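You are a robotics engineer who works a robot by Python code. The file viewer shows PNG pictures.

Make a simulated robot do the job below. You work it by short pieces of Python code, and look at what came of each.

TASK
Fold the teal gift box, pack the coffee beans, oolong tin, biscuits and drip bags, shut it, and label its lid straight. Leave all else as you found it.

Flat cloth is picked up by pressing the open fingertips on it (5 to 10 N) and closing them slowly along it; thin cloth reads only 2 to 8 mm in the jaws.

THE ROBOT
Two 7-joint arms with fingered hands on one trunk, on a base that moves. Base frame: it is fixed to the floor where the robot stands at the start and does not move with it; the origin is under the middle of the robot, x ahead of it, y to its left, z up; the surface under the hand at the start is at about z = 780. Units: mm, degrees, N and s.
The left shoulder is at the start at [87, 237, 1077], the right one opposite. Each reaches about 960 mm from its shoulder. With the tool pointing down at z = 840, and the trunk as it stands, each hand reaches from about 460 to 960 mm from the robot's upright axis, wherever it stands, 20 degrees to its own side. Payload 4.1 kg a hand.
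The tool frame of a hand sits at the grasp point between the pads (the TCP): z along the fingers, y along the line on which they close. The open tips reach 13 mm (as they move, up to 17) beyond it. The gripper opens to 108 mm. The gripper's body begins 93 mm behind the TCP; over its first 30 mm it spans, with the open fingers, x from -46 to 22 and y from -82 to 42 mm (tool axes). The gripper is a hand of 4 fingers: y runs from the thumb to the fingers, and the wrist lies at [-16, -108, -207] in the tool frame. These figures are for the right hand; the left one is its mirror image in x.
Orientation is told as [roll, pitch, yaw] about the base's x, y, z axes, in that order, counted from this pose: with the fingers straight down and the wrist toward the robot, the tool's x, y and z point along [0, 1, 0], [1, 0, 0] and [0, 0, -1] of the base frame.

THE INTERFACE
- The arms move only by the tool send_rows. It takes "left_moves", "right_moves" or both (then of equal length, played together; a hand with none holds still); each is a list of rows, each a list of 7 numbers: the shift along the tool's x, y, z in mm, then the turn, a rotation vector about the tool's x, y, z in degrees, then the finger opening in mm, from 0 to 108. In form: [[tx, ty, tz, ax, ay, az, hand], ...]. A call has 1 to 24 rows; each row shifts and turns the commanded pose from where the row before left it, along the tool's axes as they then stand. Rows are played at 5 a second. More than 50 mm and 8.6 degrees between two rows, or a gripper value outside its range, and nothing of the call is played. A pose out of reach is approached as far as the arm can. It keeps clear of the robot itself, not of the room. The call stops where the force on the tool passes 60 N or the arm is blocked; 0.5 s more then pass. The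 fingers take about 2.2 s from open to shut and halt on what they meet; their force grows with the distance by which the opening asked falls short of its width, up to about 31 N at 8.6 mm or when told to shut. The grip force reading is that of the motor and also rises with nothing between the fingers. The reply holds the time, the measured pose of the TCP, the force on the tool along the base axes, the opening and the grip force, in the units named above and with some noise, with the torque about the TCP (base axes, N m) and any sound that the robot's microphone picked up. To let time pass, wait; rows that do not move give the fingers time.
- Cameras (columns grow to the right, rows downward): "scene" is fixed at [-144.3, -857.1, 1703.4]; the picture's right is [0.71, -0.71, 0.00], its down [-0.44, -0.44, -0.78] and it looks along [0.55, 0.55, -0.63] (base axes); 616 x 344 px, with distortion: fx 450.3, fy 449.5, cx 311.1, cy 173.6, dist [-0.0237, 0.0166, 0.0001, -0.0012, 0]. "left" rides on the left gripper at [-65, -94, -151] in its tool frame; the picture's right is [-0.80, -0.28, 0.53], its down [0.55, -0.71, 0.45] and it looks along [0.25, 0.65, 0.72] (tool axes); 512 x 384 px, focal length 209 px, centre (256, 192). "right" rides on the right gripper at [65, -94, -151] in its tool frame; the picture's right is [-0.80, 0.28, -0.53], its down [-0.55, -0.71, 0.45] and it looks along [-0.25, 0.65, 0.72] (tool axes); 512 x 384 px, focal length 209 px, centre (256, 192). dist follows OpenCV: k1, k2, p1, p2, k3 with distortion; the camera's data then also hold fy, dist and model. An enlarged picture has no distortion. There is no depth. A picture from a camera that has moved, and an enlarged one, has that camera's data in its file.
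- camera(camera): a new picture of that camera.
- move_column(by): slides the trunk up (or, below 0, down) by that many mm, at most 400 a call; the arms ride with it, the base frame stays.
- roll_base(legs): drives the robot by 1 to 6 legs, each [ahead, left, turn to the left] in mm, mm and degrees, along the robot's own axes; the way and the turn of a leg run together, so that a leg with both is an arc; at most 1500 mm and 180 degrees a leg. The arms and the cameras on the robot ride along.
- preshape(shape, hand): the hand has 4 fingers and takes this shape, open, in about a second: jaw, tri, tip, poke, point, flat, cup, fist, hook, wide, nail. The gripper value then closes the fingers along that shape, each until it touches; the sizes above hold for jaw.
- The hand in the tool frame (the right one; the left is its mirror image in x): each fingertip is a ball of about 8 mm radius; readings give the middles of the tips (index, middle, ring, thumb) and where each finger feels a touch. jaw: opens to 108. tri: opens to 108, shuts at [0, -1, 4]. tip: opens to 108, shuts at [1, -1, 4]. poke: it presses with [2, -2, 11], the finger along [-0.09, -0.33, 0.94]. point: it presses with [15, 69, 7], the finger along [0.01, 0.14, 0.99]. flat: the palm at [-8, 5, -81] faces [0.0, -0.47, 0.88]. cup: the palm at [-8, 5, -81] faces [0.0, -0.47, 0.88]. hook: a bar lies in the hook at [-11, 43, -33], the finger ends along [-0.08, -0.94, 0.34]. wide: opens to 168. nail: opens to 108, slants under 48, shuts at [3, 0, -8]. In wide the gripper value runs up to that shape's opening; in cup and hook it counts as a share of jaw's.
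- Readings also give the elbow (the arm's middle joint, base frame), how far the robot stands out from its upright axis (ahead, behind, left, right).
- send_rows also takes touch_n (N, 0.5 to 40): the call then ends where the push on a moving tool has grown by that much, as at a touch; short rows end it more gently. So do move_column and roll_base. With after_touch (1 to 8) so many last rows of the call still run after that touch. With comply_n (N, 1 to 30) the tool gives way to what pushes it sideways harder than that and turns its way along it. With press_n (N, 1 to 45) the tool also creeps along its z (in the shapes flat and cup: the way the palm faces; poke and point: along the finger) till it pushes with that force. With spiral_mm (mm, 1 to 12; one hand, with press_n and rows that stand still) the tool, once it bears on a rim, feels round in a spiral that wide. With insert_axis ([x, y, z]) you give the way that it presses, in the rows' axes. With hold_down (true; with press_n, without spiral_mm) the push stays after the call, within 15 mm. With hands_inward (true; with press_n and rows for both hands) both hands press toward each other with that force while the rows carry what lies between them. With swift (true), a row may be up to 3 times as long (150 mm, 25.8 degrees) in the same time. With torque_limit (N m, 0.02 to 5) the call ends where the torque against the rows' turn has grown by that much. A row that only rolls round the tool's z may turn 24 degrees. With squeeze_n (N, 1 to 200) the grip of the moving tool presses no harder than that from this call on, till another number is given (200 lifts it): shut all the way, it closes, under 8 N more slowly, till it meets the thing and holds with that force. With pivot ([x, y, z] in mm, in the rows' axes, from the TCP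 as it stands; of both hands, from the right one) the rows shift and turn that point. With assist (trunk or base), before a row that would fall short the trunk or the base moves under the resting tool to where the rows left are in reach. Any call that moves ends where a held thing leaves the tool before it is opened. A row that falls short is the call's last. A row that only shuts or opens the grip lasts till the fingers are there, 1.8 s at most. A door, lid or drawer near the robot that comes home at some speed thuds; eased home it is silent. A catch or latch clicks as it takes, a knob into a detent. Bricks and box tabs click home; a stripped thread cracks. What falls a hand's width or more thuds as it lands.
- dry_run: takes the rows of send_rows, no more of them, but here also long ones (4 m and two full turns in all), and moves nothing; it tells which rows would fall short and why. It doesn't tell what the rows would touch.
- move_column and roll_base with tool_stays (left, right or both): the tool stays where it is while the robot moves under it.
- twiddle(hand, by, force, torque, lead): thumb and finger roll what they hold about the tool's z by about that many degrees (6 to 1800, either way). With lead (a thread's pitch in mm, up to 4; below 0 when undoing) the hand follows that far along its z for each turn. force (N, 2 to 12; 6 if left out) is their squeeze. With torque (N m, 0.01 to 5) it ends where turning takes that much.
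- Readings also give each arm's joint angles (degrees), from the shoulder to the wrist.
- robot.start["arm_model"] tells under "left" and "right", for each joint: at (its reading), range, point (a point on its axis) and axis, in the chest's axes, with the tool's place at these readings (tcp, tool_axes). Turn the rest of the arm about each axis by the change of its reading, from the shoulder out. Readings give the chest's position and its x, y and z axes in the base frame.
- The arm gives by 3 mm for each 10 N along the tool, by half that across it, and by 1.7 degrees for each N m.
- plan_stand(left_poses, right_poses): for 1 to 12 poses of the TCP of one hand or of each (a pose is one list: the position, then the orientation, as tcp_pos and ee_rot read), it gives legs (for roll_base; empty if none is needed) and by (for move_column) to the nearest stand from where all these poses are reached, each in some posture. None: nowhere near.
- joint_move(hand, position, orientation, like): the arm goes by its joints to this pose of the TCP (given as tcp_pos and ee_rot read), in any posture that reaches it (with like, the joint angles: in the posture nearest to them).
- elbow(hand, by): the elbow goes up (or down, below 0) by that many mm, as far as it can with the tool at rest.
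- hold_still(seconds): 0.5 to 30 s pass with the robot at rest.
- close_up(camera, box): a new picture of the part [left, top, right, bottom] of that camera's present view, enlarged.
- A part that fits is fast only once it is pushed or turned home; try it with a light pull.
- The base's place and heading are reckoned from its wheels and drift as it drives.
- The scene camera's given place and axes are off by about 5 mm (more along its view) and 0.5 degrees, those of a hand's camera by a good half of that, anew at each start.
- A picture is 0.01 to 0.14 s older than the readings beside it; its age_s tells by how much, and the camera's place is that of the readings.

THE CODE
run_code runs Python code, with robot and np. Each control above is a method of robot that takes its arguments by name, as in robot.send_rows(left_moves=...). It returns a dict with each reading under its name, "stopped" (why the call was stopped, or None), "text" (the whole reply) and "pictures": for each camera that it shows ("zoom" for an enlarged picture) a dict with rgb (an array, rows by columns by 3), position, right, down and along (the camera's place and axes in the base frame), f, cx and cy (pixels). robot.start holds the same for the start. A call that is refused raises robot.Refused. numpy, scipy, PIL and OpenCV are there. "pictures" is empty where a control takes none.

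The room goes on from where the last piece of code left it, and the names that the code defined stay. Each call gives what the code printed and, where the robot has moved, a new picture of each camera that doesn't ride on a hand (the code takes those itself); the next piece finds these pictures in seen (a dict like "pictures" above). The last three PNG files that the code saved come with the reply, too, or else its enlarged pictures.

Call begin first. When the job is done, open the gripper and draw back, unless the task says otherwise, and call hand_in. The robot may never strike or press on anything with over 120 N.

Request:
begin()

```text
The code runs in /workdir/runs/start0.
time: 0.0
left_tcp_pos: [607.0, 294.3, 1009.3]
left_ee_rot: [0.1, 0.1, 0.0]
left_contact_force: [0.7, 0.3, -0.6]
left_ft_torque: [-0.02, 0.03, 0.01]
left_gripper_width: 107.8
left_grip_force: 0.1
left_shape: jaw
left_fingertips: [[-9.5, 60.9, 3.3], [10.2, 61.4, 4.2], [27.3, 62.0, 0.1], [7.0, -61.0, 2.0]]
left_joint angles: [52.8, 62.0, -21.6, 126.3, 62.2, -103.3, 56.7]
left_elbow: [327.4, 529.8, 1013.2]
right_tcp_pos: [534.7, -208.3, 1021.5]
right_ee_rot: [-0.1, 0.1, 0.0]
right_contact_force: [0.3, -0.8, -0.4]
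right_ft_torque: [0.0, 0.02, 0.0]
right_gripper_width: 107.6
right_grip_force: 0.1
right_shape: jaw
right_fingertips: [[8.8, 60.6, 3.4], [-9.2, 62.7, 3.5], [-27.5, 62.5, -0.4], [-6.3, -60.9, 2.4]]
right_joint angles: [74.3, 70.0, -38.4, 119.1, -105.6, 96.5, -119.2]
right_elbow: [335.0, -524.5, 1129.7]
trunk travel left (down, up): [-575.0, 365.0]
robot x, y, heading: [-1.3, 0.9, -0.0]
stands out: [689.0, 289.0, 611.0, 604.0]
chest position: [5.3, -1.2, 1068.9]
chest axes: [[1.0, 0.0, -0.0039], [0.0, 1.0, -0.0001], [0.0039, 0.0001, 1.0]]
at 0 s; pictures: scene
```

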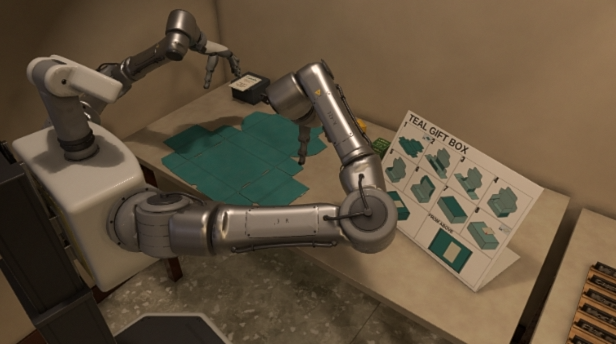

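```python
from PIL import Image
import cv2, time
def save(p,name,scale=1):
    im=Image.fromarray(p['rgb'])
    if scale!=1: im=im.resize((int(im.width*scale),int(im.height*scale)),Image.LANCZOS)
    im.save(name)
r=robot.close_up(camera='scene',box=[370,100,550,300]); p=r['pictures']['zoom']; print(p['rgb'].shape); save(p,'card.png')
r=robot.camera(camera='left'); save(r['pictures']['left'],'l.png',2)
r=robot.camera(camera='right'); save(r['pictures']['right'],'r.png',2)
print(robot.start.keys()); print(robot.start['arm_model'])
```

```text
(346, 616, 3)
dict_keys(['stopped', 'text', 'time', 'left_tcp_pos', 'left_ee_rot', 'left_contact_force', 'left_ft_torque', 'left_gripper_width', 'left_grip_force', 'left_shape', 'left_fingertips', 'left_joint angles', 'left_elbow', 'right_tcp_pos', 'right_ee_rot', 'right_contact_force', 'right_ft_torque', 'right_gripper_width', 'right_grip_force', 'right_shape', 'right_fingertips', 'right_joint angles', 'right_elbow', 'trunk travel left (down, up)', 'robot x, y, heading', 'stands out', 'chest position', 'chest axes', 'pictures', 'arm_model'])
{'left': {'at': [52.81, 62.02, -21.65, 126.27, 62.24, -103.33, 56.75], 'range': [[-66.0, 170.0], [-23.0, 147.0], [-147.0, 147.0], [2.0, 144.0], [-164.0, 164.0], [-115.0, 115.0], [-172.0, 172.0]], 'point': [[65.8, 165.5, 0.6], [83.1, 236.6, 8.9], [148.1, 328.5, -14.0], [323.9, 529.6, -52.0], [382.6, 456.1, 5.5], [489.6, 309.1, 152.4], [523.0, 309.1, 108.7]], 'axis': [[0.0012, -0.9553, -0.2957], [0.6015, -0.2355, 0.7634], [-0.5657, -0.8003, 0.1988], [0.3024, -0.4257, -0.8528], [-0.2838, 0.814, -0.5069], [-0.6644, -0.5481, -0.5081], [-0.6073, -0.0003, 0.7944]], 'slides': [False, False, False, False, False, False, False], 'tcp': [599.3, 293.0, -53.8], 'tool_axes': [[0.0, 1.0, 0.0004], [1.0, 0.0, 0.0069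], [0.0069, 0.0004, -1.0]]}, 'right': {'at': [74.31, 70.01, -38.38, 119.13, -105.6, 96.48, -119.19], 'range': [[-66.0, 170.0], [-23.0, 147.0], [-147.0, 147.0], [2.0, 144.0], [-164.0, 164.0], [-115.0, 115.0], [-172.0, 172.0]], 'point': [[65.8, -165.8, 0.5], [86.7, -234.7, 15.8], [153.5, -327.7, 25.1], [331.0, -527.5, 62.3], [391.0, -449.9, 112.5], [416.8, -223.4, 164.2], [450.2, -223.4, 120.5]], 'axis': [[-0.0012, -0.9554, 0.2954], [-0.2668, -0.2844, -0.9208], [0.5815, -0.8095, 0.0815], [-0.4367, -0.2261, 0.8707], [0.3165, 0.8674, 0.384], [-0.6936, 0.4878, -0.53], [0.6072, 0.0001, -0.7945]], 'slides': [False, False, False, False, False, False, False], 'tcp': [526.5, -207.2, -42.0], 'tool_axes': [[-0.0001, 1.0, 0.0001], [1.0, 0.0001, 0.0068], [0.0068, 0.0001, -1.0]]}}
at 0 s; pictures: card.png, l.png, r.png
```

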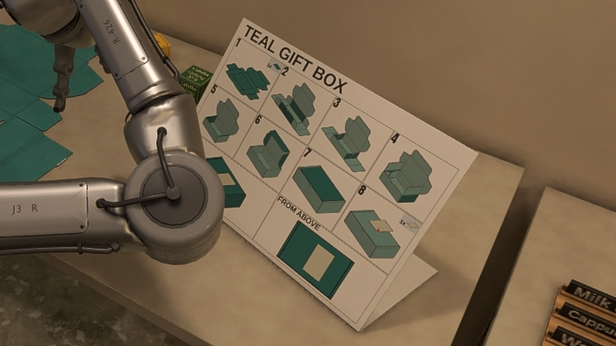

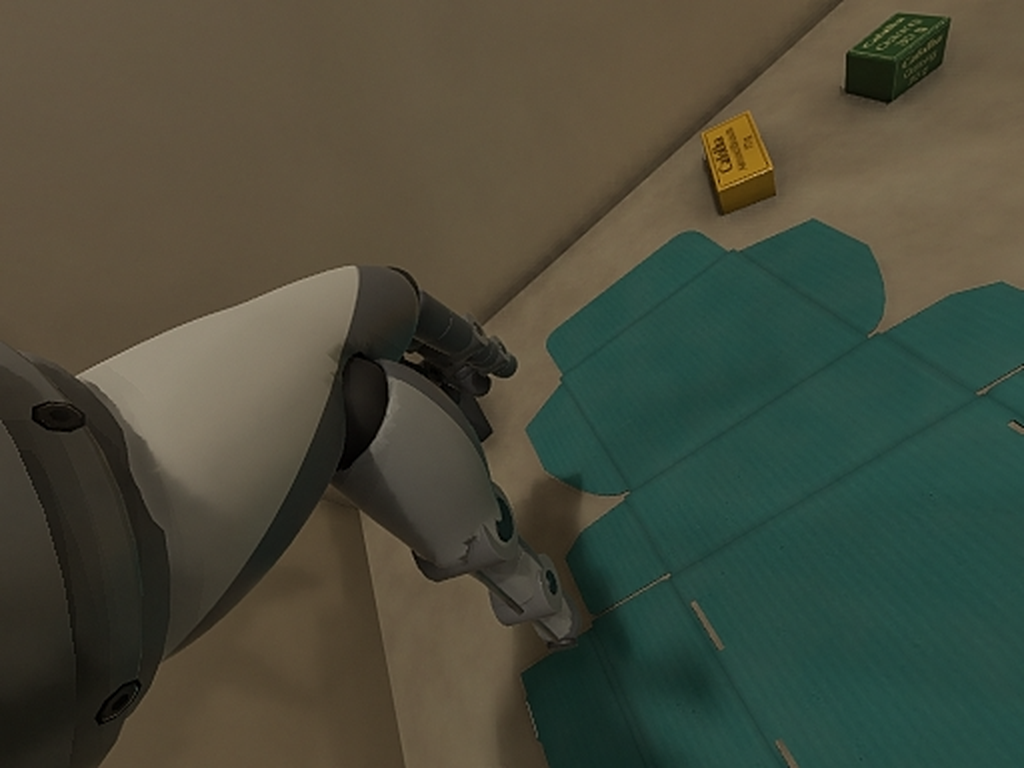

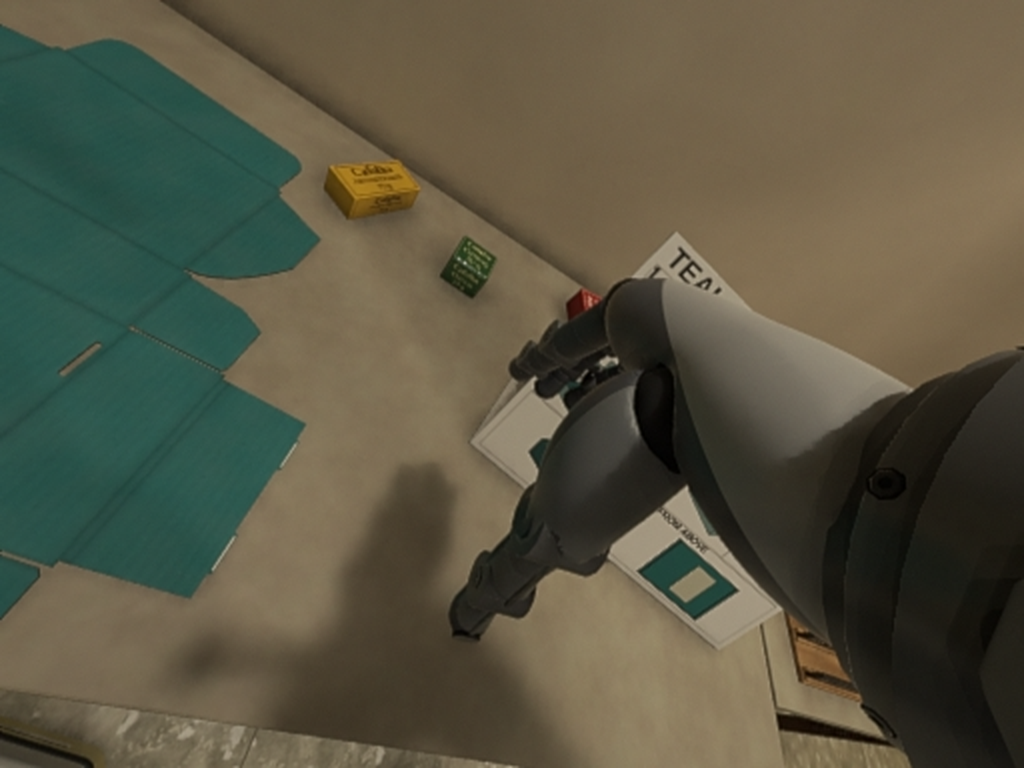

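```python
from scipy.spatial.transform import Rotation as Rot, Slerp
np.set_printoptions(precision=1,suppress=True,linewidth=160)
R0=np.array([[0,1,0],[1,0,0],[0,0,-1]],float).T
def RM(rpy): return Rot.from_euler('xyz',rpy,degrees=True).as_matrix()@R0
def RPY(R): return Rot.from_matrix(R@R0.T).as_euler('xyz',degrees=True)
def zoom(cam,box,name=None,scale=1):
    p=robot.close_up(camera=cam,box=box)['pictures']['zoom']
    if name: save(p,name,scale)
    return p
def shot(cam,name=None,scale=2):
    p=robot.camera(camera=cam)['pictures'][cam]
    if name: save(p,name,scale)
    return p
a=zoom('scene',[380,110,470,190],'a.png',1.7)
b=zoom('scene',[440,140,530,220],'b.png',1.7)
c=zoom('scene',[410,190,520,280],'c.png',1.7)
print({k:v for k,v in a.items() if k!='rgb'})
print({k:v for k,v in robot.start['pictures']['scene'].items() if k!='rgb'})
```

```text
{'position': array([-144.3, -857.1, 1703.4]), 'right': array([ 0.7, -0.7,  0. ]), 'down': array([-0.4, -0.4, -0.8]), 'along': array([ 0.6,  0.6, -0.6]), 'f': 1938.9, 'cx': -184.3, 'cy': 275.5, 'age_s': 0.081}
{'position': array([-144.3, -857.1, 1703.4]), 'right': array([ 0.7, -0.7,  0. ]), 'down': array([-0.4, -0.4, -0.8]), 'along': array([ 0.6,  0.6, -0.6]), 'f': 450.3, 'cx': 311.1, 'cy': 173.6, 'fy': 449.5, 'dist': array([-0.,  0.,  0., -0.,  0.]), 'model': 'radial', 'age_s': 0.081}
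at 0 s; pictures: a.png, b.png, c.png
```

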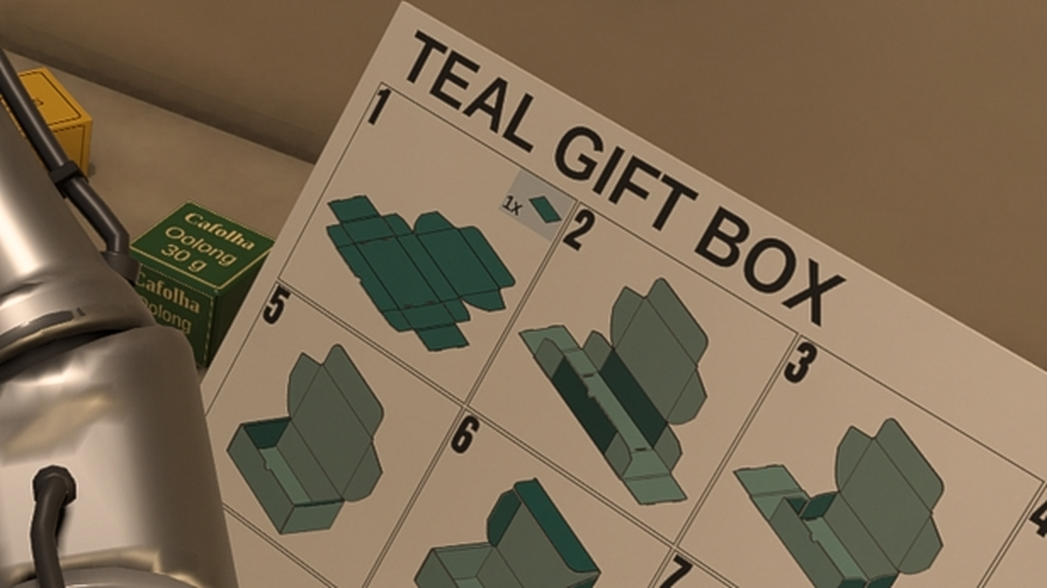

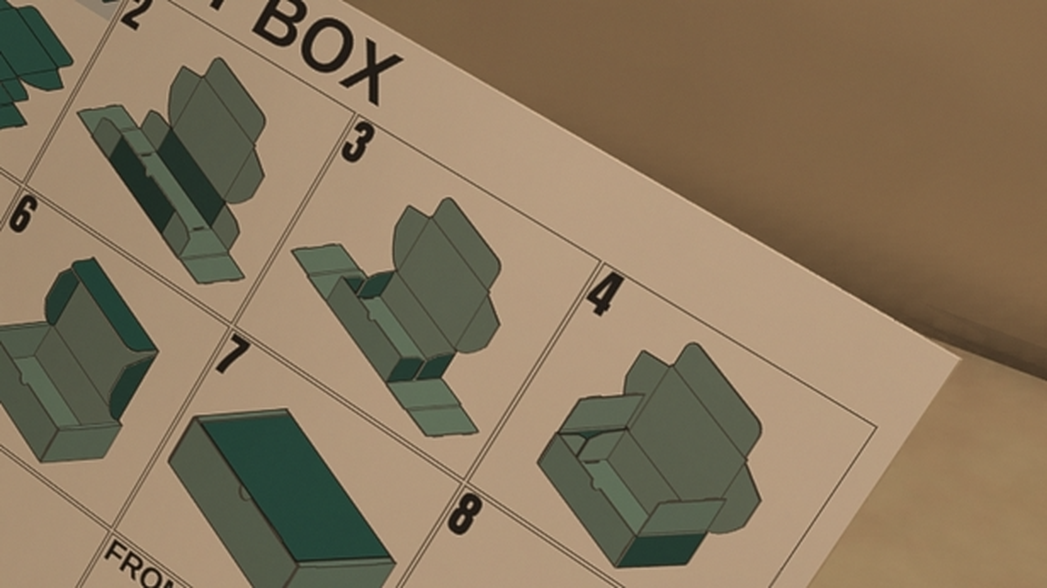

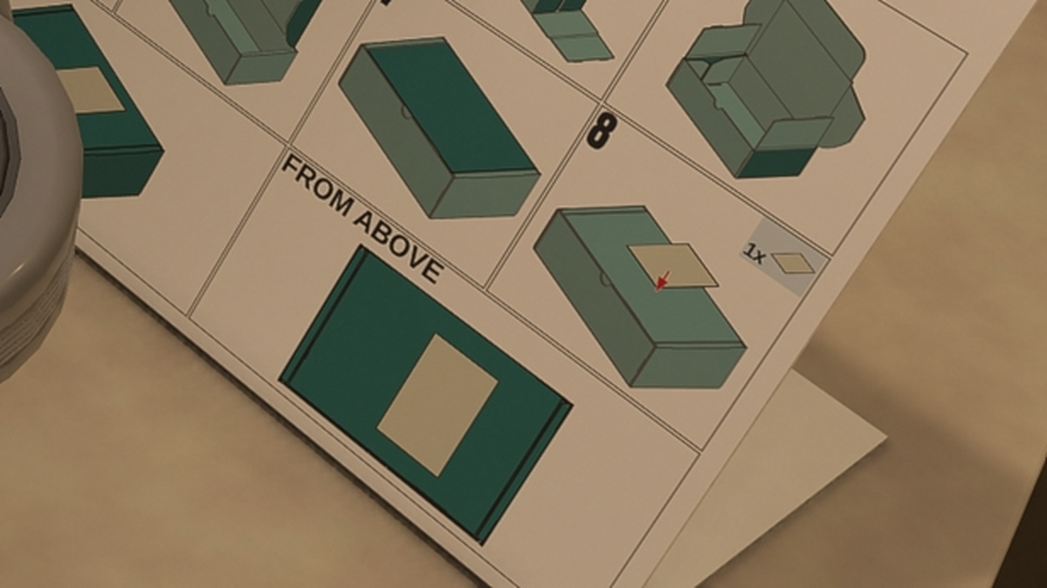

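```python
np.set_printoptions(precision=2,suppress=True,linewidth=160)
S={k:v for k,v in robot.start.items()}
GR={'left':108.,'right':108.}
def upd(r):
    for k,v in r.items():
        if k not in('pictures',): S[k]=v
    return r
def pos(h): return np.array(S[h+'_tcp_pos'],float)
def rot(h): return RM(S[h+'_ee_rot'])
def frc(h): return np.array(S[h+'_contact_force'],float)
def st(h=None):
    for x in ([h] if h else ['left','right']):
        print(x[0].upper(),'p',pos(x).round(1),'rpy',np.array(S[x+'_ee_rot']),'F',frc(x),'w',S[x+'_gripper_width'],'gf',S[x+'_grip_force'],'j',np.round(S[x+'_joint angles']).astype(int))
    if S.get('stopped'): print('  STOPPED:',S['stopped'])
def ray(p,u,v):
    if p.get('dist') is not None:
        K=np.array([[p['f'],0,p['cx']],[0,p.get('fy',p['f']),p['cy']],[0,0,1]])
        x,y=cv2.undistortPoints(np.array([[[u,v]]],float),K,np.array(p['dist'],float))[0,0]
    else: x=(u-p['cx'])/p['f']; y=(v-p['cy'])/p['f']
    d=np.array(p['along'])+x*np.array(p['right'])+y*np.array(p['down'])
    return np.array(p['position'],float),d/np.linalg.norm(d)
def onz(p,u,v,z=780.,s=1):
    if s!=1: u=(u+.5)/s-.5; v=(v+.5)/s-.5
    o,d=ray(p,u,v); return o+d*(z-o[2])/d[2]
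def proj(p,P):
    P=np.atleast_2d(P)-np.array(p['position']); z=P@np.array(p['along']); x=P@np.array(p['right'])/z; y=P@np.array(p['down'])/z
    if p.get('dist') is not None:
        k1,k2,p1,p2,k3=p['dist']; r2=x*x+y*y; f=1+k1*r2+k2*r2**2+k3*r2**3
        x,y=x*f+2*p1*x*y+p2*(r2+2*x*x), y*f+p1*(r2+2*y*y)+2*p2*x*y
    return np.stack([x*p['f']+p['cx'],y*p.get('fy',p['f'])+p['cy']],-1)
def ortho(p,x0,x1,y0,y1,z=780.,s=2.,name=None,grid=50):
    # top view: up=+x, left=+y
    xs=x1-np.arange(int((x1-x0)*s))/s; ys=y1-np.arange(int((y1-y0)*s))/s
    X,Y=np.meshgrid(xs,ys,indexing='ij'); P=np.stack([X.ravel(),Y.ravel(),np.full(X.size,z)],-1)
    uv=proj(p,P).reshape(X.shape+(2,)).astype(np.float32)
    im=cv2.remap(p['rgb'],uv[...,0],uv[...,1],cv2.INTER_CUBIC)
    im=np.clip(im.astype(float)*1.5,0,255).astype(np.uint8)
    if grid:
        for x in range(int(np.ceil(x0/grid)*grid),int(x1)+1,grid):
            v=int((x1-x)*s); cv2.putText(im,str(x),(0,v),0,0.4,(255,255,0),1)
            for y in range(int(np.ceil(y0/grid)*grid),int(y1)+1,grid):
                u=int((y1-y)*s); cv2.drawMarker(im,(u,v),(255,255,0),0,6,1)
        for y in range(int(np.ceil(y0/grid)*grid),int(y1)+1,grid):
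            cv2.putText(im,str(y),(int((y1-y)*s),10),0,0.4,(255,255,0),1)
    if name: Image.fromarray(im).save(name)
    return im
pl=shot('left'); pr=shot('right')
ortho(pl,250,1000,-400,600,s=1,name='a.png'); ortho(pr,250,1000,-600,400,s=1,name='b.png')
c=zoom('scene',[120,50,340,210],'c.png',1.7)
```

```text
at 0 s; pictures: a.png, b.png, c.png
```

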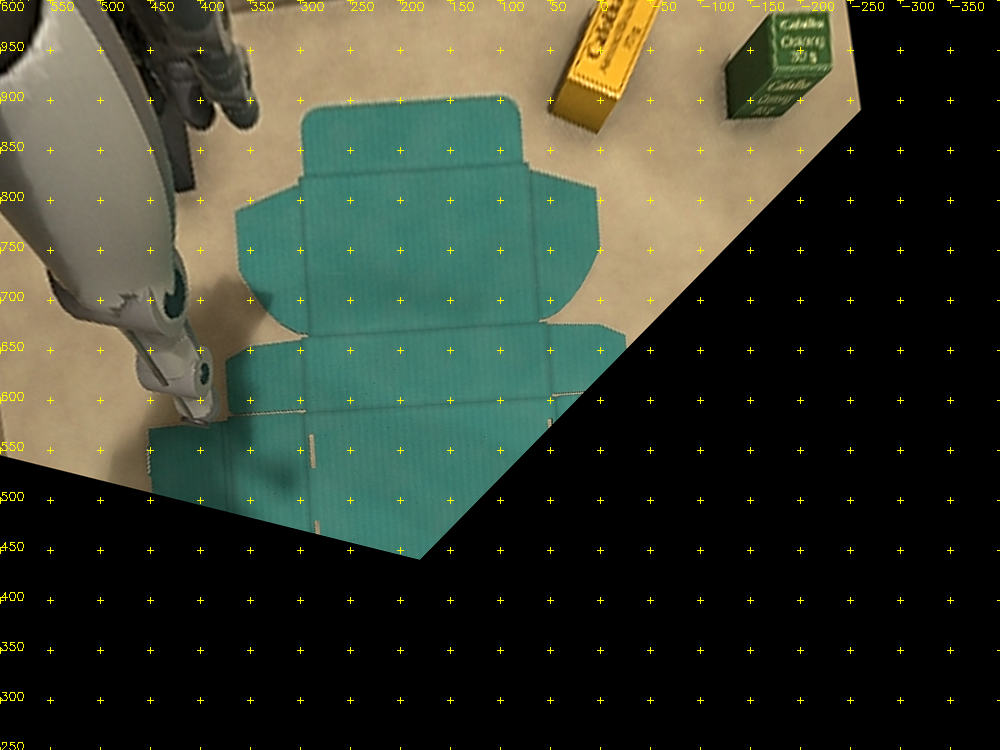

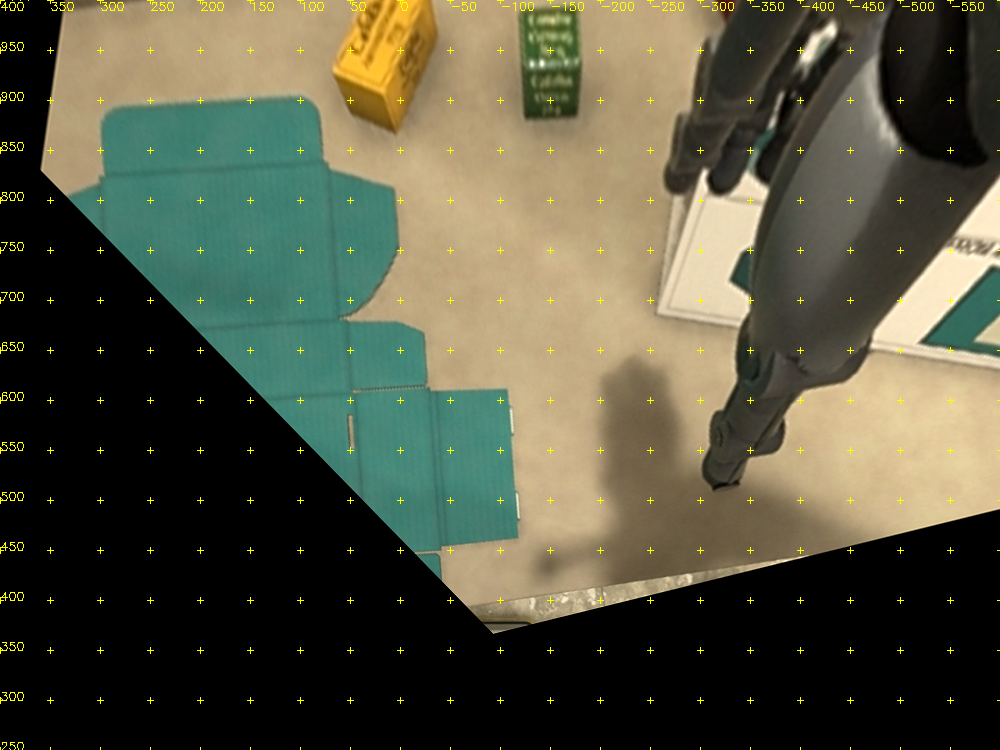

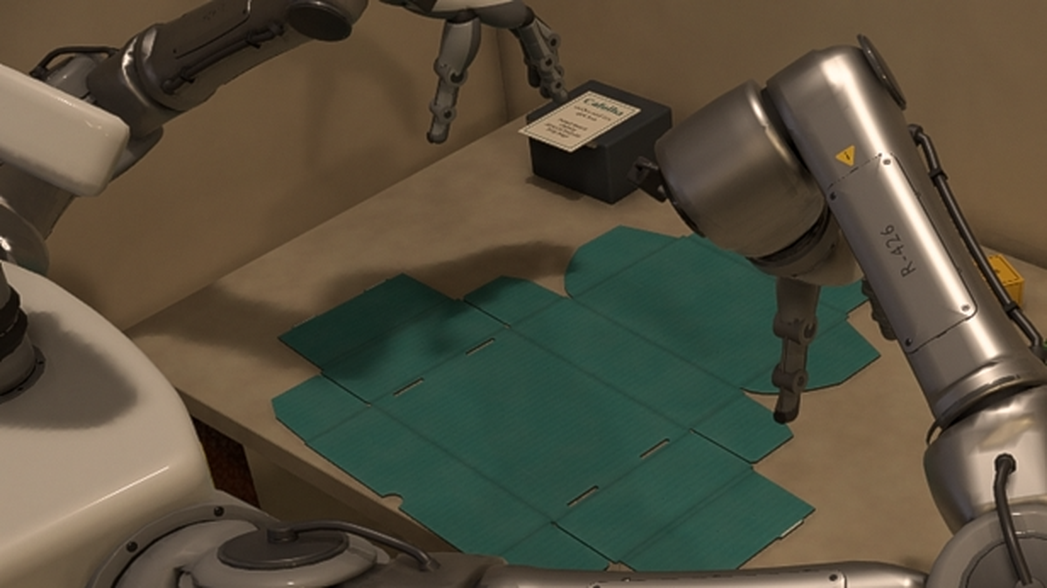

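```python
def rows_between(p0,Ra,p1,Rb,n,g0,g1):
    rv=Rot.from_matrix(Ra.T@Rb).as_rotvec(); rows=[]; R=Ra.copy()
    for i in range(n):
        d=R.T@((p1-p0)/n)
        rows.append([*map(float,d),*map(float,np.degrees(rv/n)),float(g0+(g1-g0)*(i+1)/n)])
        R=R@Rot.from_rotvec(rv/n).as_matrix()
    return rows
def asR(R,h):
    if R is None: return rot(h)
    R=np.array(R,float)
    return RM(R) if R.shape==(3,) else R
def plan(L=None,R=None,step=35,astep=7,nmin=1):
    # L,R: lists of waypoints (p,Rot,grip); equal lengths if both
    W={h:w for h,w in (('left',L),('right',R)) if w is not None}
    for h in W:
        if isinstance(W[h],tuple): W[h]=[W[h]]
    cur={h:(pos(h),rot(h),GR[h]) for h in W}; out={h:[] for h in W}
    for k in range(len(next(iter(W.values())))):
        n=nmin; tg={}
        for h in W:
            w=list(W[h][k])+[None,None]
            p1=cur[h][0] if w[0] is None else np.array(w[0],float)
            R1=cur[h][1] if w[1] is None else asR(w[1],h)
            g1=cur[h][2] if w[2] is None else w[2]
            tg[h]=(p1,R1,g1)
            ang=np.degrees(Rot.from_matrix(cur[h][1].T@R1).magnitude())
            n=max(n,int(np.ceil(np.linalg.norm(p1-cur[h][0])/step)),int(np.ceil(ang/astep)))
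        for h in W:
            out[h]+=rows_between(cur[h][0],cur[h][1],tg[h][0],tg[h][1],n,cur[h][2],tg[h][2]); cur[h]=tg[h]
    return out
LAST={}
def play(out,show=True,**kw):
    n=len(next(iter(out.values()))); r=None
    for i in range(0,n,24):
        a={h+'_moves':out[h][i:i+24] for h in out}
        r=upd(robot.send_rows(**a,**kw))
        for h in out: GR[h]=out[h][min(n,i+24)-1][6]
        if r['stopped']: break
    LAST['r']=r
    extra=[l for l in r['text'].split('\n') if not any(l.startswith(k) for k in ('time','left_','right_','trunk travel','robot x','stands out','chest ','at '))]
    if show:
        for h in out: st(h)
    if extra: print('  >>',' | '.join(extra))
    return r
def go(L=None,R=None,step=35,astep=7,nmin=1,show=True,**kw):
    return play(plan(L,R,step,astep,nmin),show=show,**kw)
def go1(h,w,**kw):
    return go(L=w,**kw) if h=='left' else go(R=w,**kw)
def dry(L=None,R=None):
    out=plan(L,R,step=400,astep=60)
    r=robot.dry_run(**{h+'_moves':out[h] for h in out}); print(r['text'])
dry(L=([560,300,1150],[0,20,0]),R=([620,-150,1200],[0,10,0]))
go(L=([560,300,1150],[0,20,0]),R=([620,-150,1200],[0,10,0]))
pl=shot('left','l.png'); pr=shot('right','r.png')
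print(LAST['r']['text'])
```

```text
every row is in reach
left fingertips at the last pose, as now bent (base frame): [[615.0, 290.0, 1126.0], [616.0, 309.0, 1126.0], [617.0, 327.0, 1130.0], [501.0, 306.0, 1170.0]]
right fingertips at the last pose, as now bent (base frame): [[678.0, -140.0, 1187.0], [679.0, -159.0, 1187.0], [679.0, -177.0, 1191.0], [558.0, -156.0, 1210.0]]
L p [ 558.8  299.8 1150.7] rpy [-0.1 20.   0. ] F [0.3 0.2 0.4] w 107.8 gf 0.1 j [  87   73  -40  108  100 -112   58]
R p [ 617.6 -148.1 1201.1] rpy [ 0.2 10.   0.1] F [-0.2  0.1  0.1] w 107.6 gf 0.0 j [ 107   56  -58   76  -92  103 -137]
  >> left joints allow a turn about the tool's z of: [100.0, -110.0] | right joints allow a turn about the tool's z of: [90.0, -30.0]
time: 2.3
left_tcp_pos: [558.8, 299.8, 1150.7]
left_ee_rot: [-0.1, 20.0, 0.0]
left_contact_force: [0.3, 0.2, 0.4]
left_ft_torque: [0.0, -0.02, 0.01]
left_gripper_width: 107.8
left_grip_force: 0.1
left_shape: jaw
left_fingertips: [[-9.5, 60.9, 3.3], [10.2, 61.4, 4.2], [27.3, 62.0, 0.1], [7.0, -61.0, 2.0]]
left_joint angles: [87.1, 72.7, -40.0, 107.9, 100.0, -111.8, 57.5]
left_elbow: [325.9, 518.8, 1192.0]
right_tcp_pos: [617.6, -148.1, 1201.1]
right_ee_rot: [0.2, 10.0, 0.1]
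right_contact_force: [-0.2, 0.1, 0.1]
right_ft_torque: [0.01, -0.01, -0.02]
right_gripper_width: 107.6
right_grip_force: 0.0
right_shape: jaw
right_fingertips: [[8.8, 60.6, 3.4], [-9.2, 62.7, 3.5], [-27.5, 62.5, -0.4], [-6.3, -60.9, 2.4]]
right_joint angles: [106.9, 56.3, -57.7, 75.6, -92.4, 103.0, -137.0]
right_elbow: [384.5, -408.1, 1265.1]
left joints allow a turn about the tool's z of: [100.0, -110.0]
right joints allow a turn about the tool's z of: [90.0, -30.0]
trunk travel left (down, up): [-575.0, 365.0]
robot x, y, heading: [-1.3, 0.9, -0.0]
stands out: [706.0, 289.0, 600.0, 488.0]
chest position: [4.2, 1.1, 1069.9]
chest axes: [[1.0, 0.0, -0.0044], [0.0, 1.0, -0.0006], [0.0044, 0.0006, 1.0]]
at 2 s; pictures: scene, l.png, r.png
```

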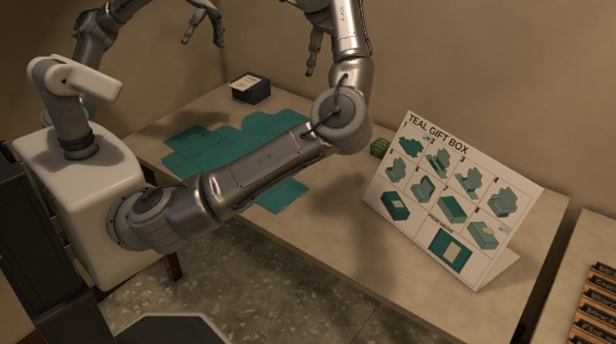

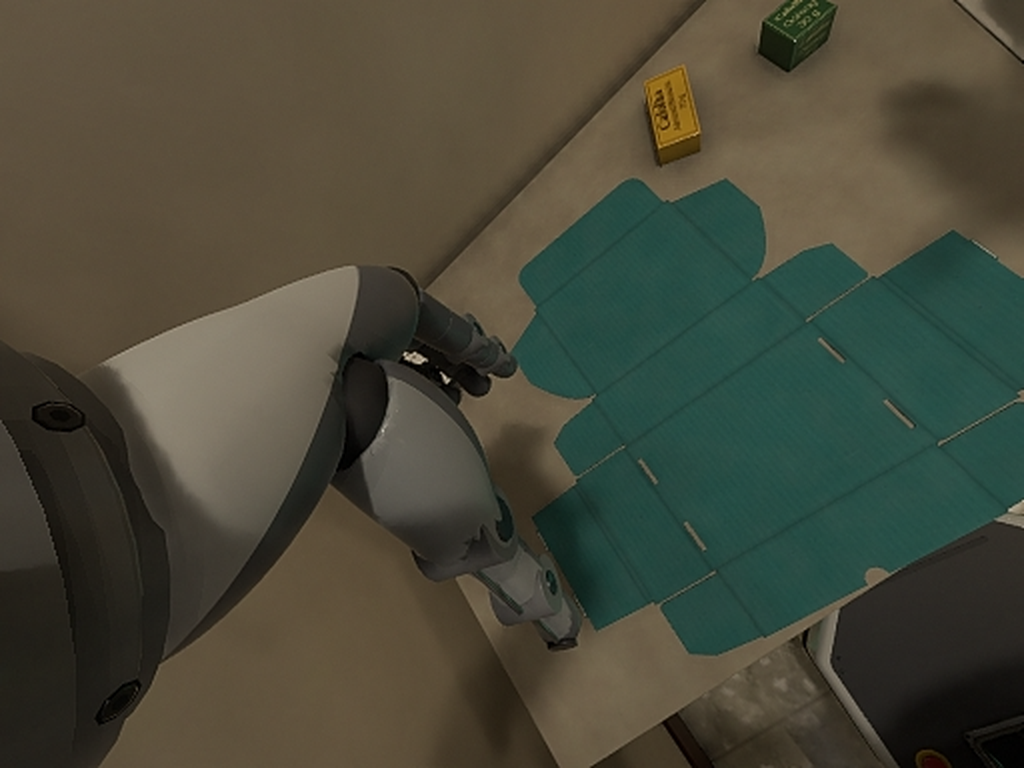

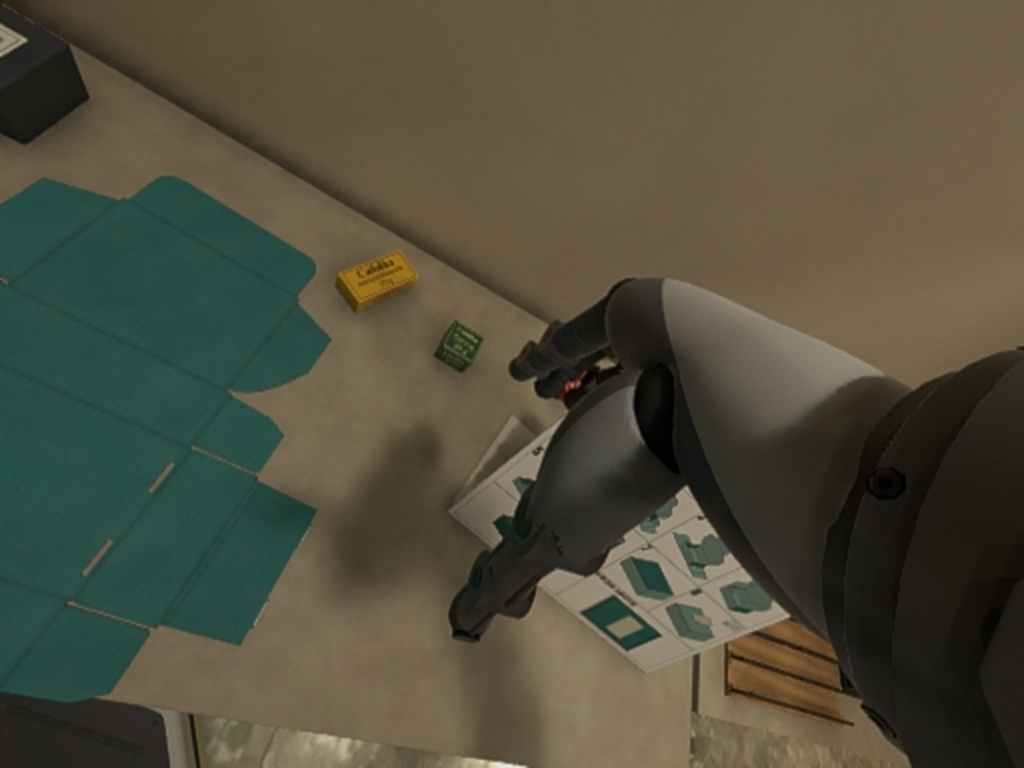

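```python
ortho(pl,300,1000,-200,620,s=1.3,name='a.png')
PL0=pl
dry(R=([720,-230,1230],[0,0,-45]))
go(R=([720,-230,1230],[0,0,-45]))
pr=shot('right','r.png')
c=zoom('scene',[360,150,470,240],'c.png',1.7)
```

```text
every row is in reach
right fingertips at the last pose, as now bent (base frame): [[770.0, -268.0, 1227.0], [757.0, -282.0, 1227.0], [744.0, -295.0, 1231.0], [672.0, -193.0, 1228.0]]
R p [ 720.4 -231.  1231. ] rpy [  0.1  -0.2 -45.1] F [-0.7  0.1 -0.1] w 107.6 gf 0.0 j [ 117   50  -74   54 -109  107 -116]
  >> right joints allow a turn about the tool's z of: [40.0, -60.0]
at 4 s; pictures: scene, a.png, r.png, c.png
```

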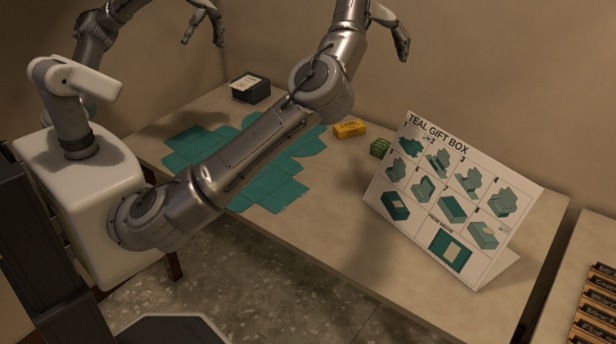

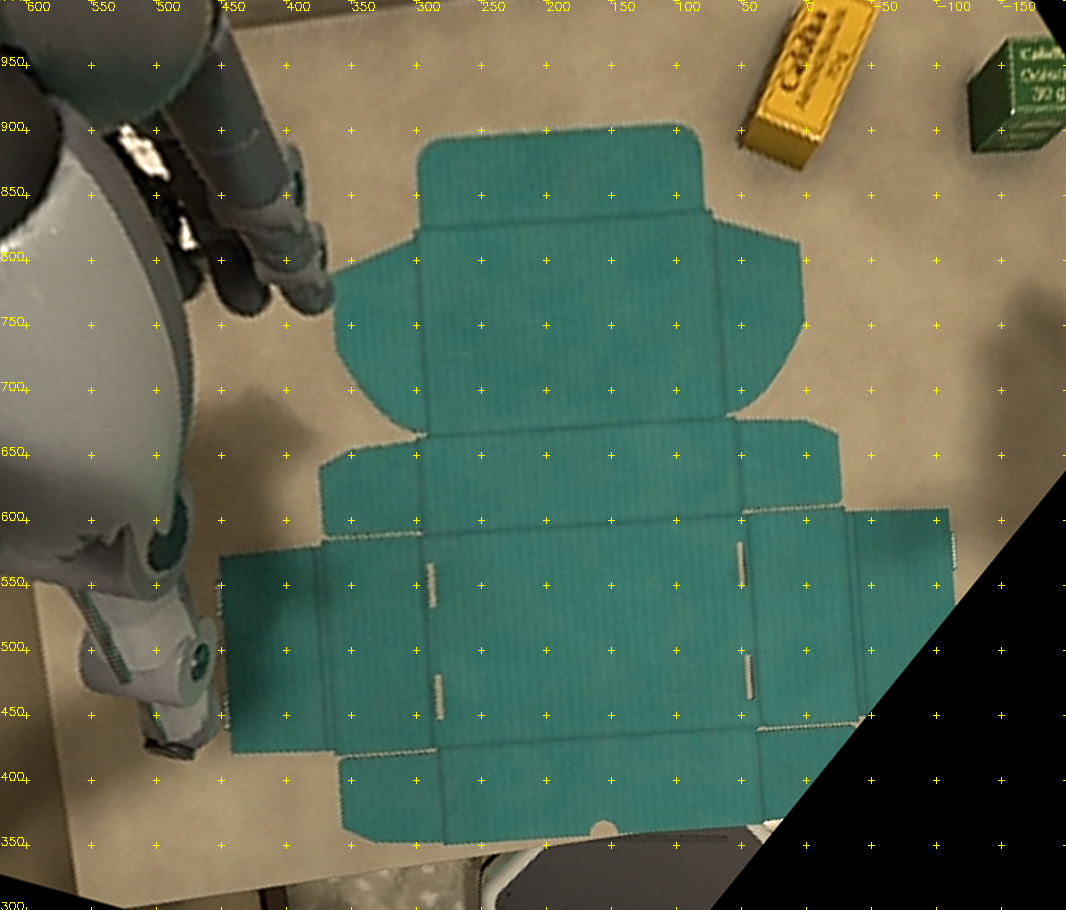

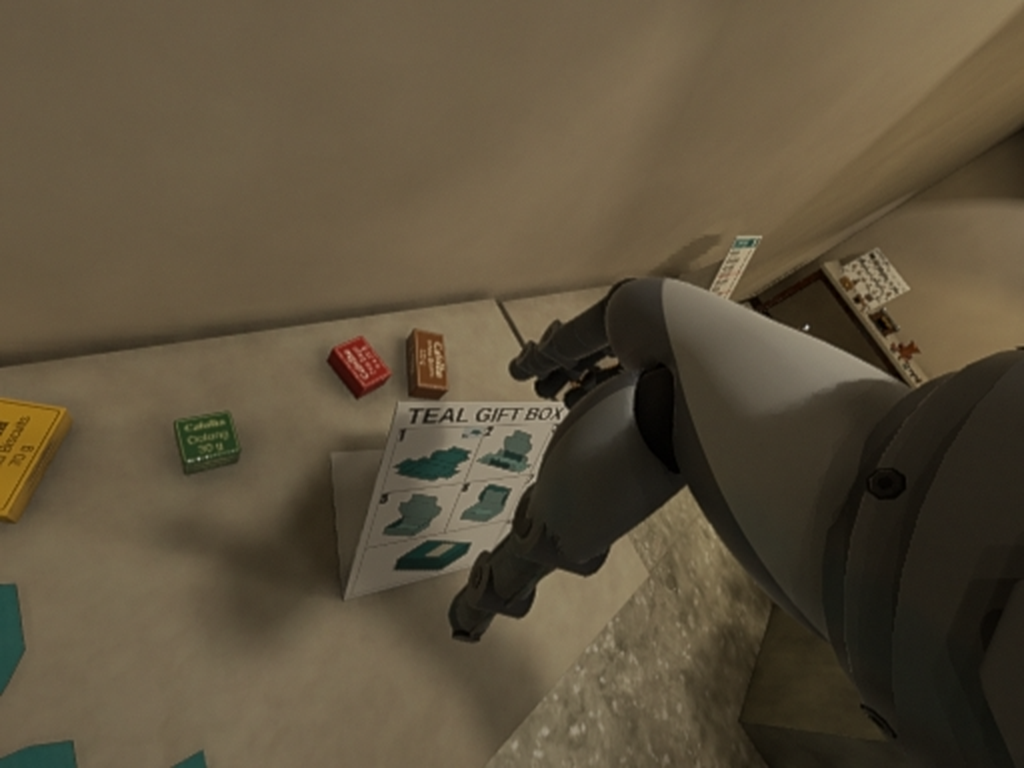

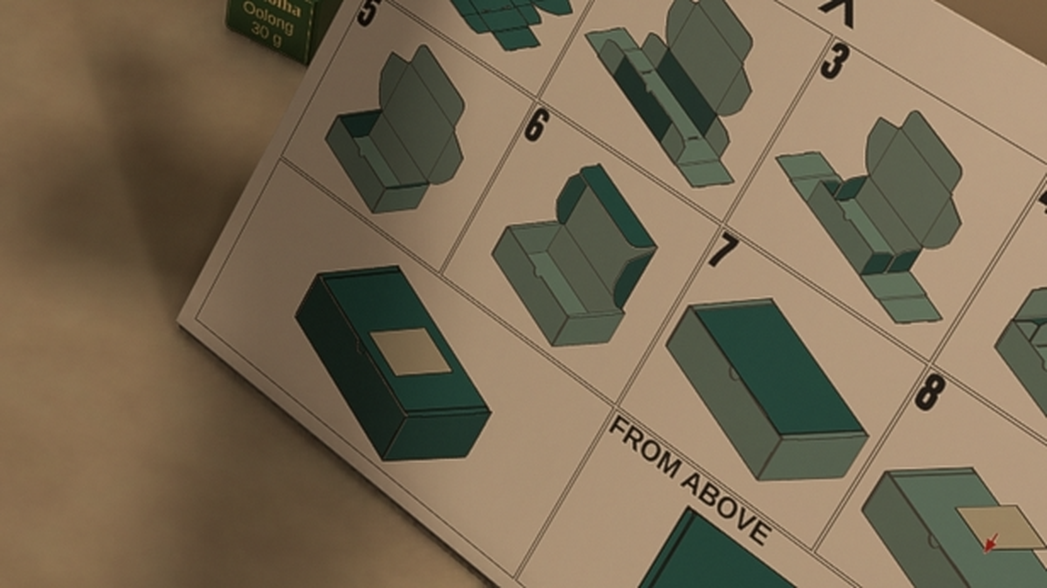

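```python
PR1=pr
a=zoom('right',[150,145,240,215],'a.png',2); ZA=a
b=zoom('right',[165,195,285,300],'b.png',2)
c=zoom('scene',[220,65,280,110],'c.png',1.7); ZL=c
print(onz(pr,360,365,810,2),onz(pr,428,360,815,2),onz(pr,207,437,830,2))
for uv in [(345,600),(333,455),(498,300),(0,367)]: print(onz(pr,*uv,780,2))
```

```text
[ 997.67 -352.98  810.  ] [ 994.13 -466.43  815.  ] [ 911.61 -150.88  830.  ]
[ 690.03 -261.6   780.  ]
[ 875.   -290.74  780.  ]
[1147.76 -709.63  780.  ]
[1045.56   11.03  780.  ]
at 4 s; pictures: a.png, b.png, c.png
```

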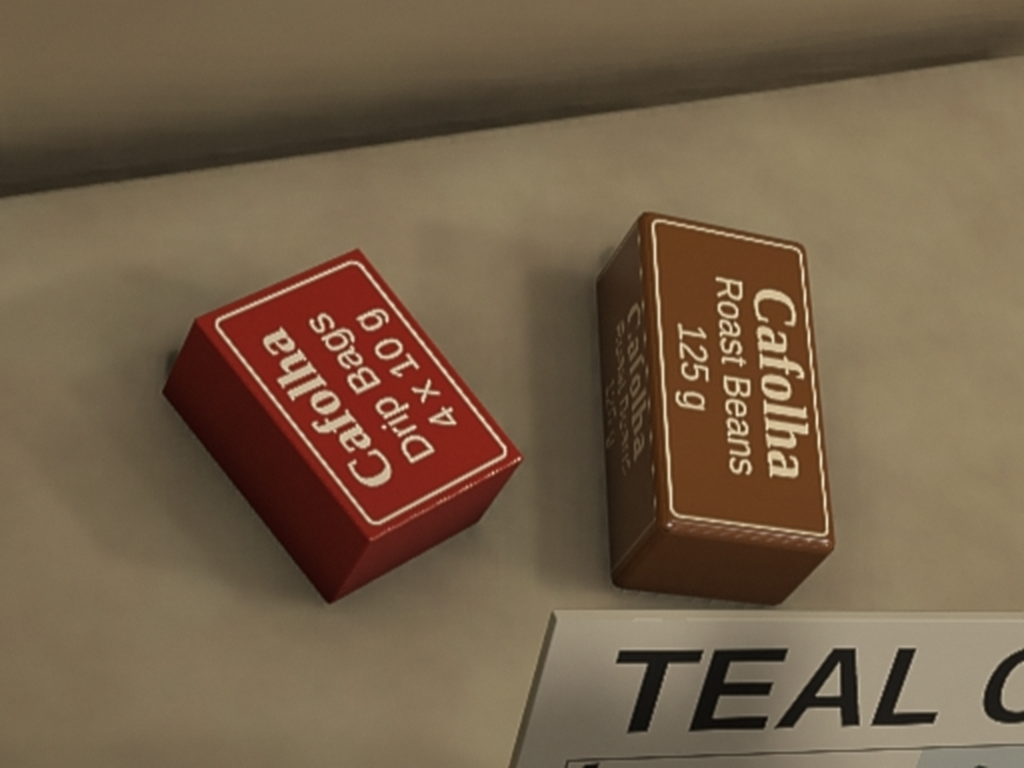

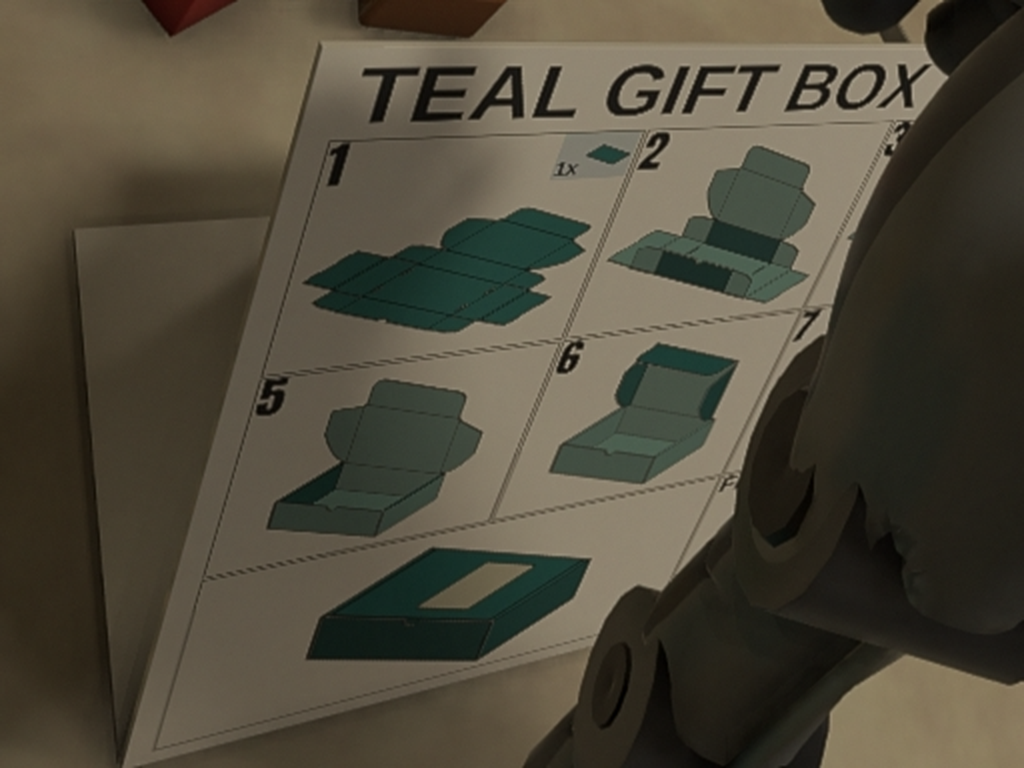

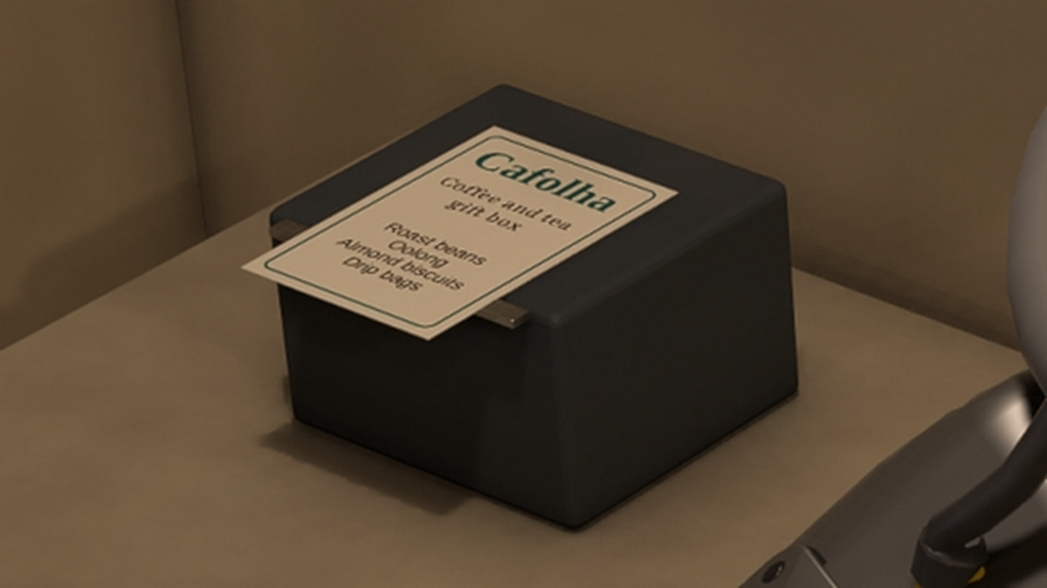

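```python
n=np.array([np.cos(np.radians(8.07)),np.sin(np.radians(8.07)),0]); d0=n@np.array([1045.6,11,0])
t=np.array([-n[1],n[0],0])
for off in (0,20,40):
  for uv in [(180,0),(205,235)]:
    o,d=ray(ZL,uv[0]/1.7,uv[1]/1.7); P=o+d*(d0+off-n@o)/(n@d); print(off,P,P@t)
for uv in [(0,350),(270,200)]:
    P=onz(ZL,*uv,780,1.7); print('tbl left',P,P@t,P@n)
print('d0',d0)
for uv in [(295,420),(578,530),(798,392)]: print('disp',onz(ZL,*uv,780,1.7))
dry(L=([560,330,1100],[0,0,60]))
go(L=([560,330,1100],[0,0,60]))
pl=shot('left','l.png')
```

```text
0 [935.76 785.69 800.13] 646.5422504617765
0 [935.33 788.71 707.82] 649.5964735196629
20 [952.38 810.96 786.23] 669.233274414395
20 [951.94 814.03 692.5 ] 672.3344861296085
40 [968.99 836.24 772.34] 691.9242983670133
40 [968.55 839.35 677.18] 695.0724987395542
tbl left [761.75 652.14 780.  ] 538.7465441534019 845.7544806471307
tbl left [888.02 674.61 780.  ] 543.2667429221482 973.934643864973
d0 1036.7899457034218
disp [801.22 546.99 780.  ]
disp [820.8  429.25 780.  ]
disp [926.67 446.95 780.  ]
every row is in reach
left fingertips at the last pose, as now bent (base frame): [[599.0, 378.0, 1096.0], [583.0, 388.0, 1096.0], [567.0, 397.0, 1100.0], [524.0, 280.0, 1098.0]]
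L p [ 561.1  330.1 1098.5] rpy [-0.2  0.2 60.1] F [-0.8  0.1 -0.2] w 107.8 gf 0.0 j [ 112   80  -85  125   89 -109  122]
  >> left joints allow a turn about the tool's z of: [270.0, -90.0]
at 7 s; pictures: scene, l.png
```

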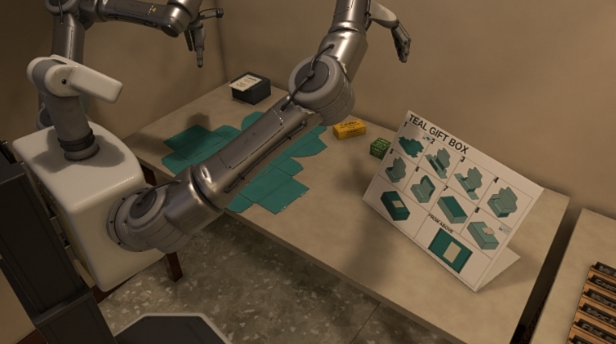

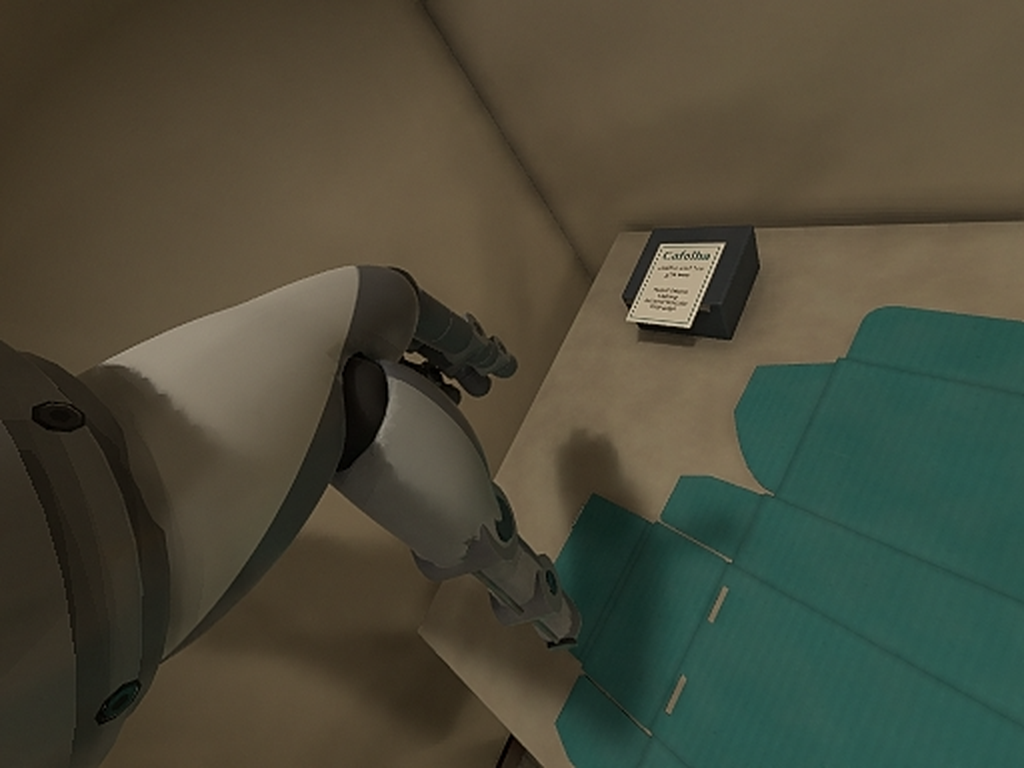

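```python
PL1=pl
o1,d1=ray(ZL,190/1.7,100/1.7); o2,d2=ray(pl,500/2,130/2)
A=np.array([d1[:2],-d2[:2]]).T; s=np.linalg.solve(A,(o2-o1)[:2]); P=o1+d1*s[0]; print('corner',P,P@t,P@n)
for uv in [(620,232),(418,632),(1023,220),(550,767)]:
    P=onz(pl,*uv,780,2); print(P,P@t,P@n)
ZL2=zoom('left',[300,105,390,175],'a.png',2)
b=zoom('left',[270,225,400,325],'b.png',2)
print(S['left_elbow'],S['stands out'])
```

```text
corner [ 3434.67  4593.02 -1418.79] 4065.3671454880046 4045.4418546819766
[942.73 650.75 780.  ] 511.96156194741127 1024.7458560331286
[297.91 556.38 780.  ] 509.0492851057354 373.0668013885348
[1005.33  229.38  780.  ] 85.9758778065471 1027.5756316998636
[333.14 342.36 780.  ] 292.2039274455569 377.9058152404551
[276.3, 516.1, 1270.7] [782.0, 289.0, 592.0, 425.0]
at 7 s; pictures: a.png, b.png
```

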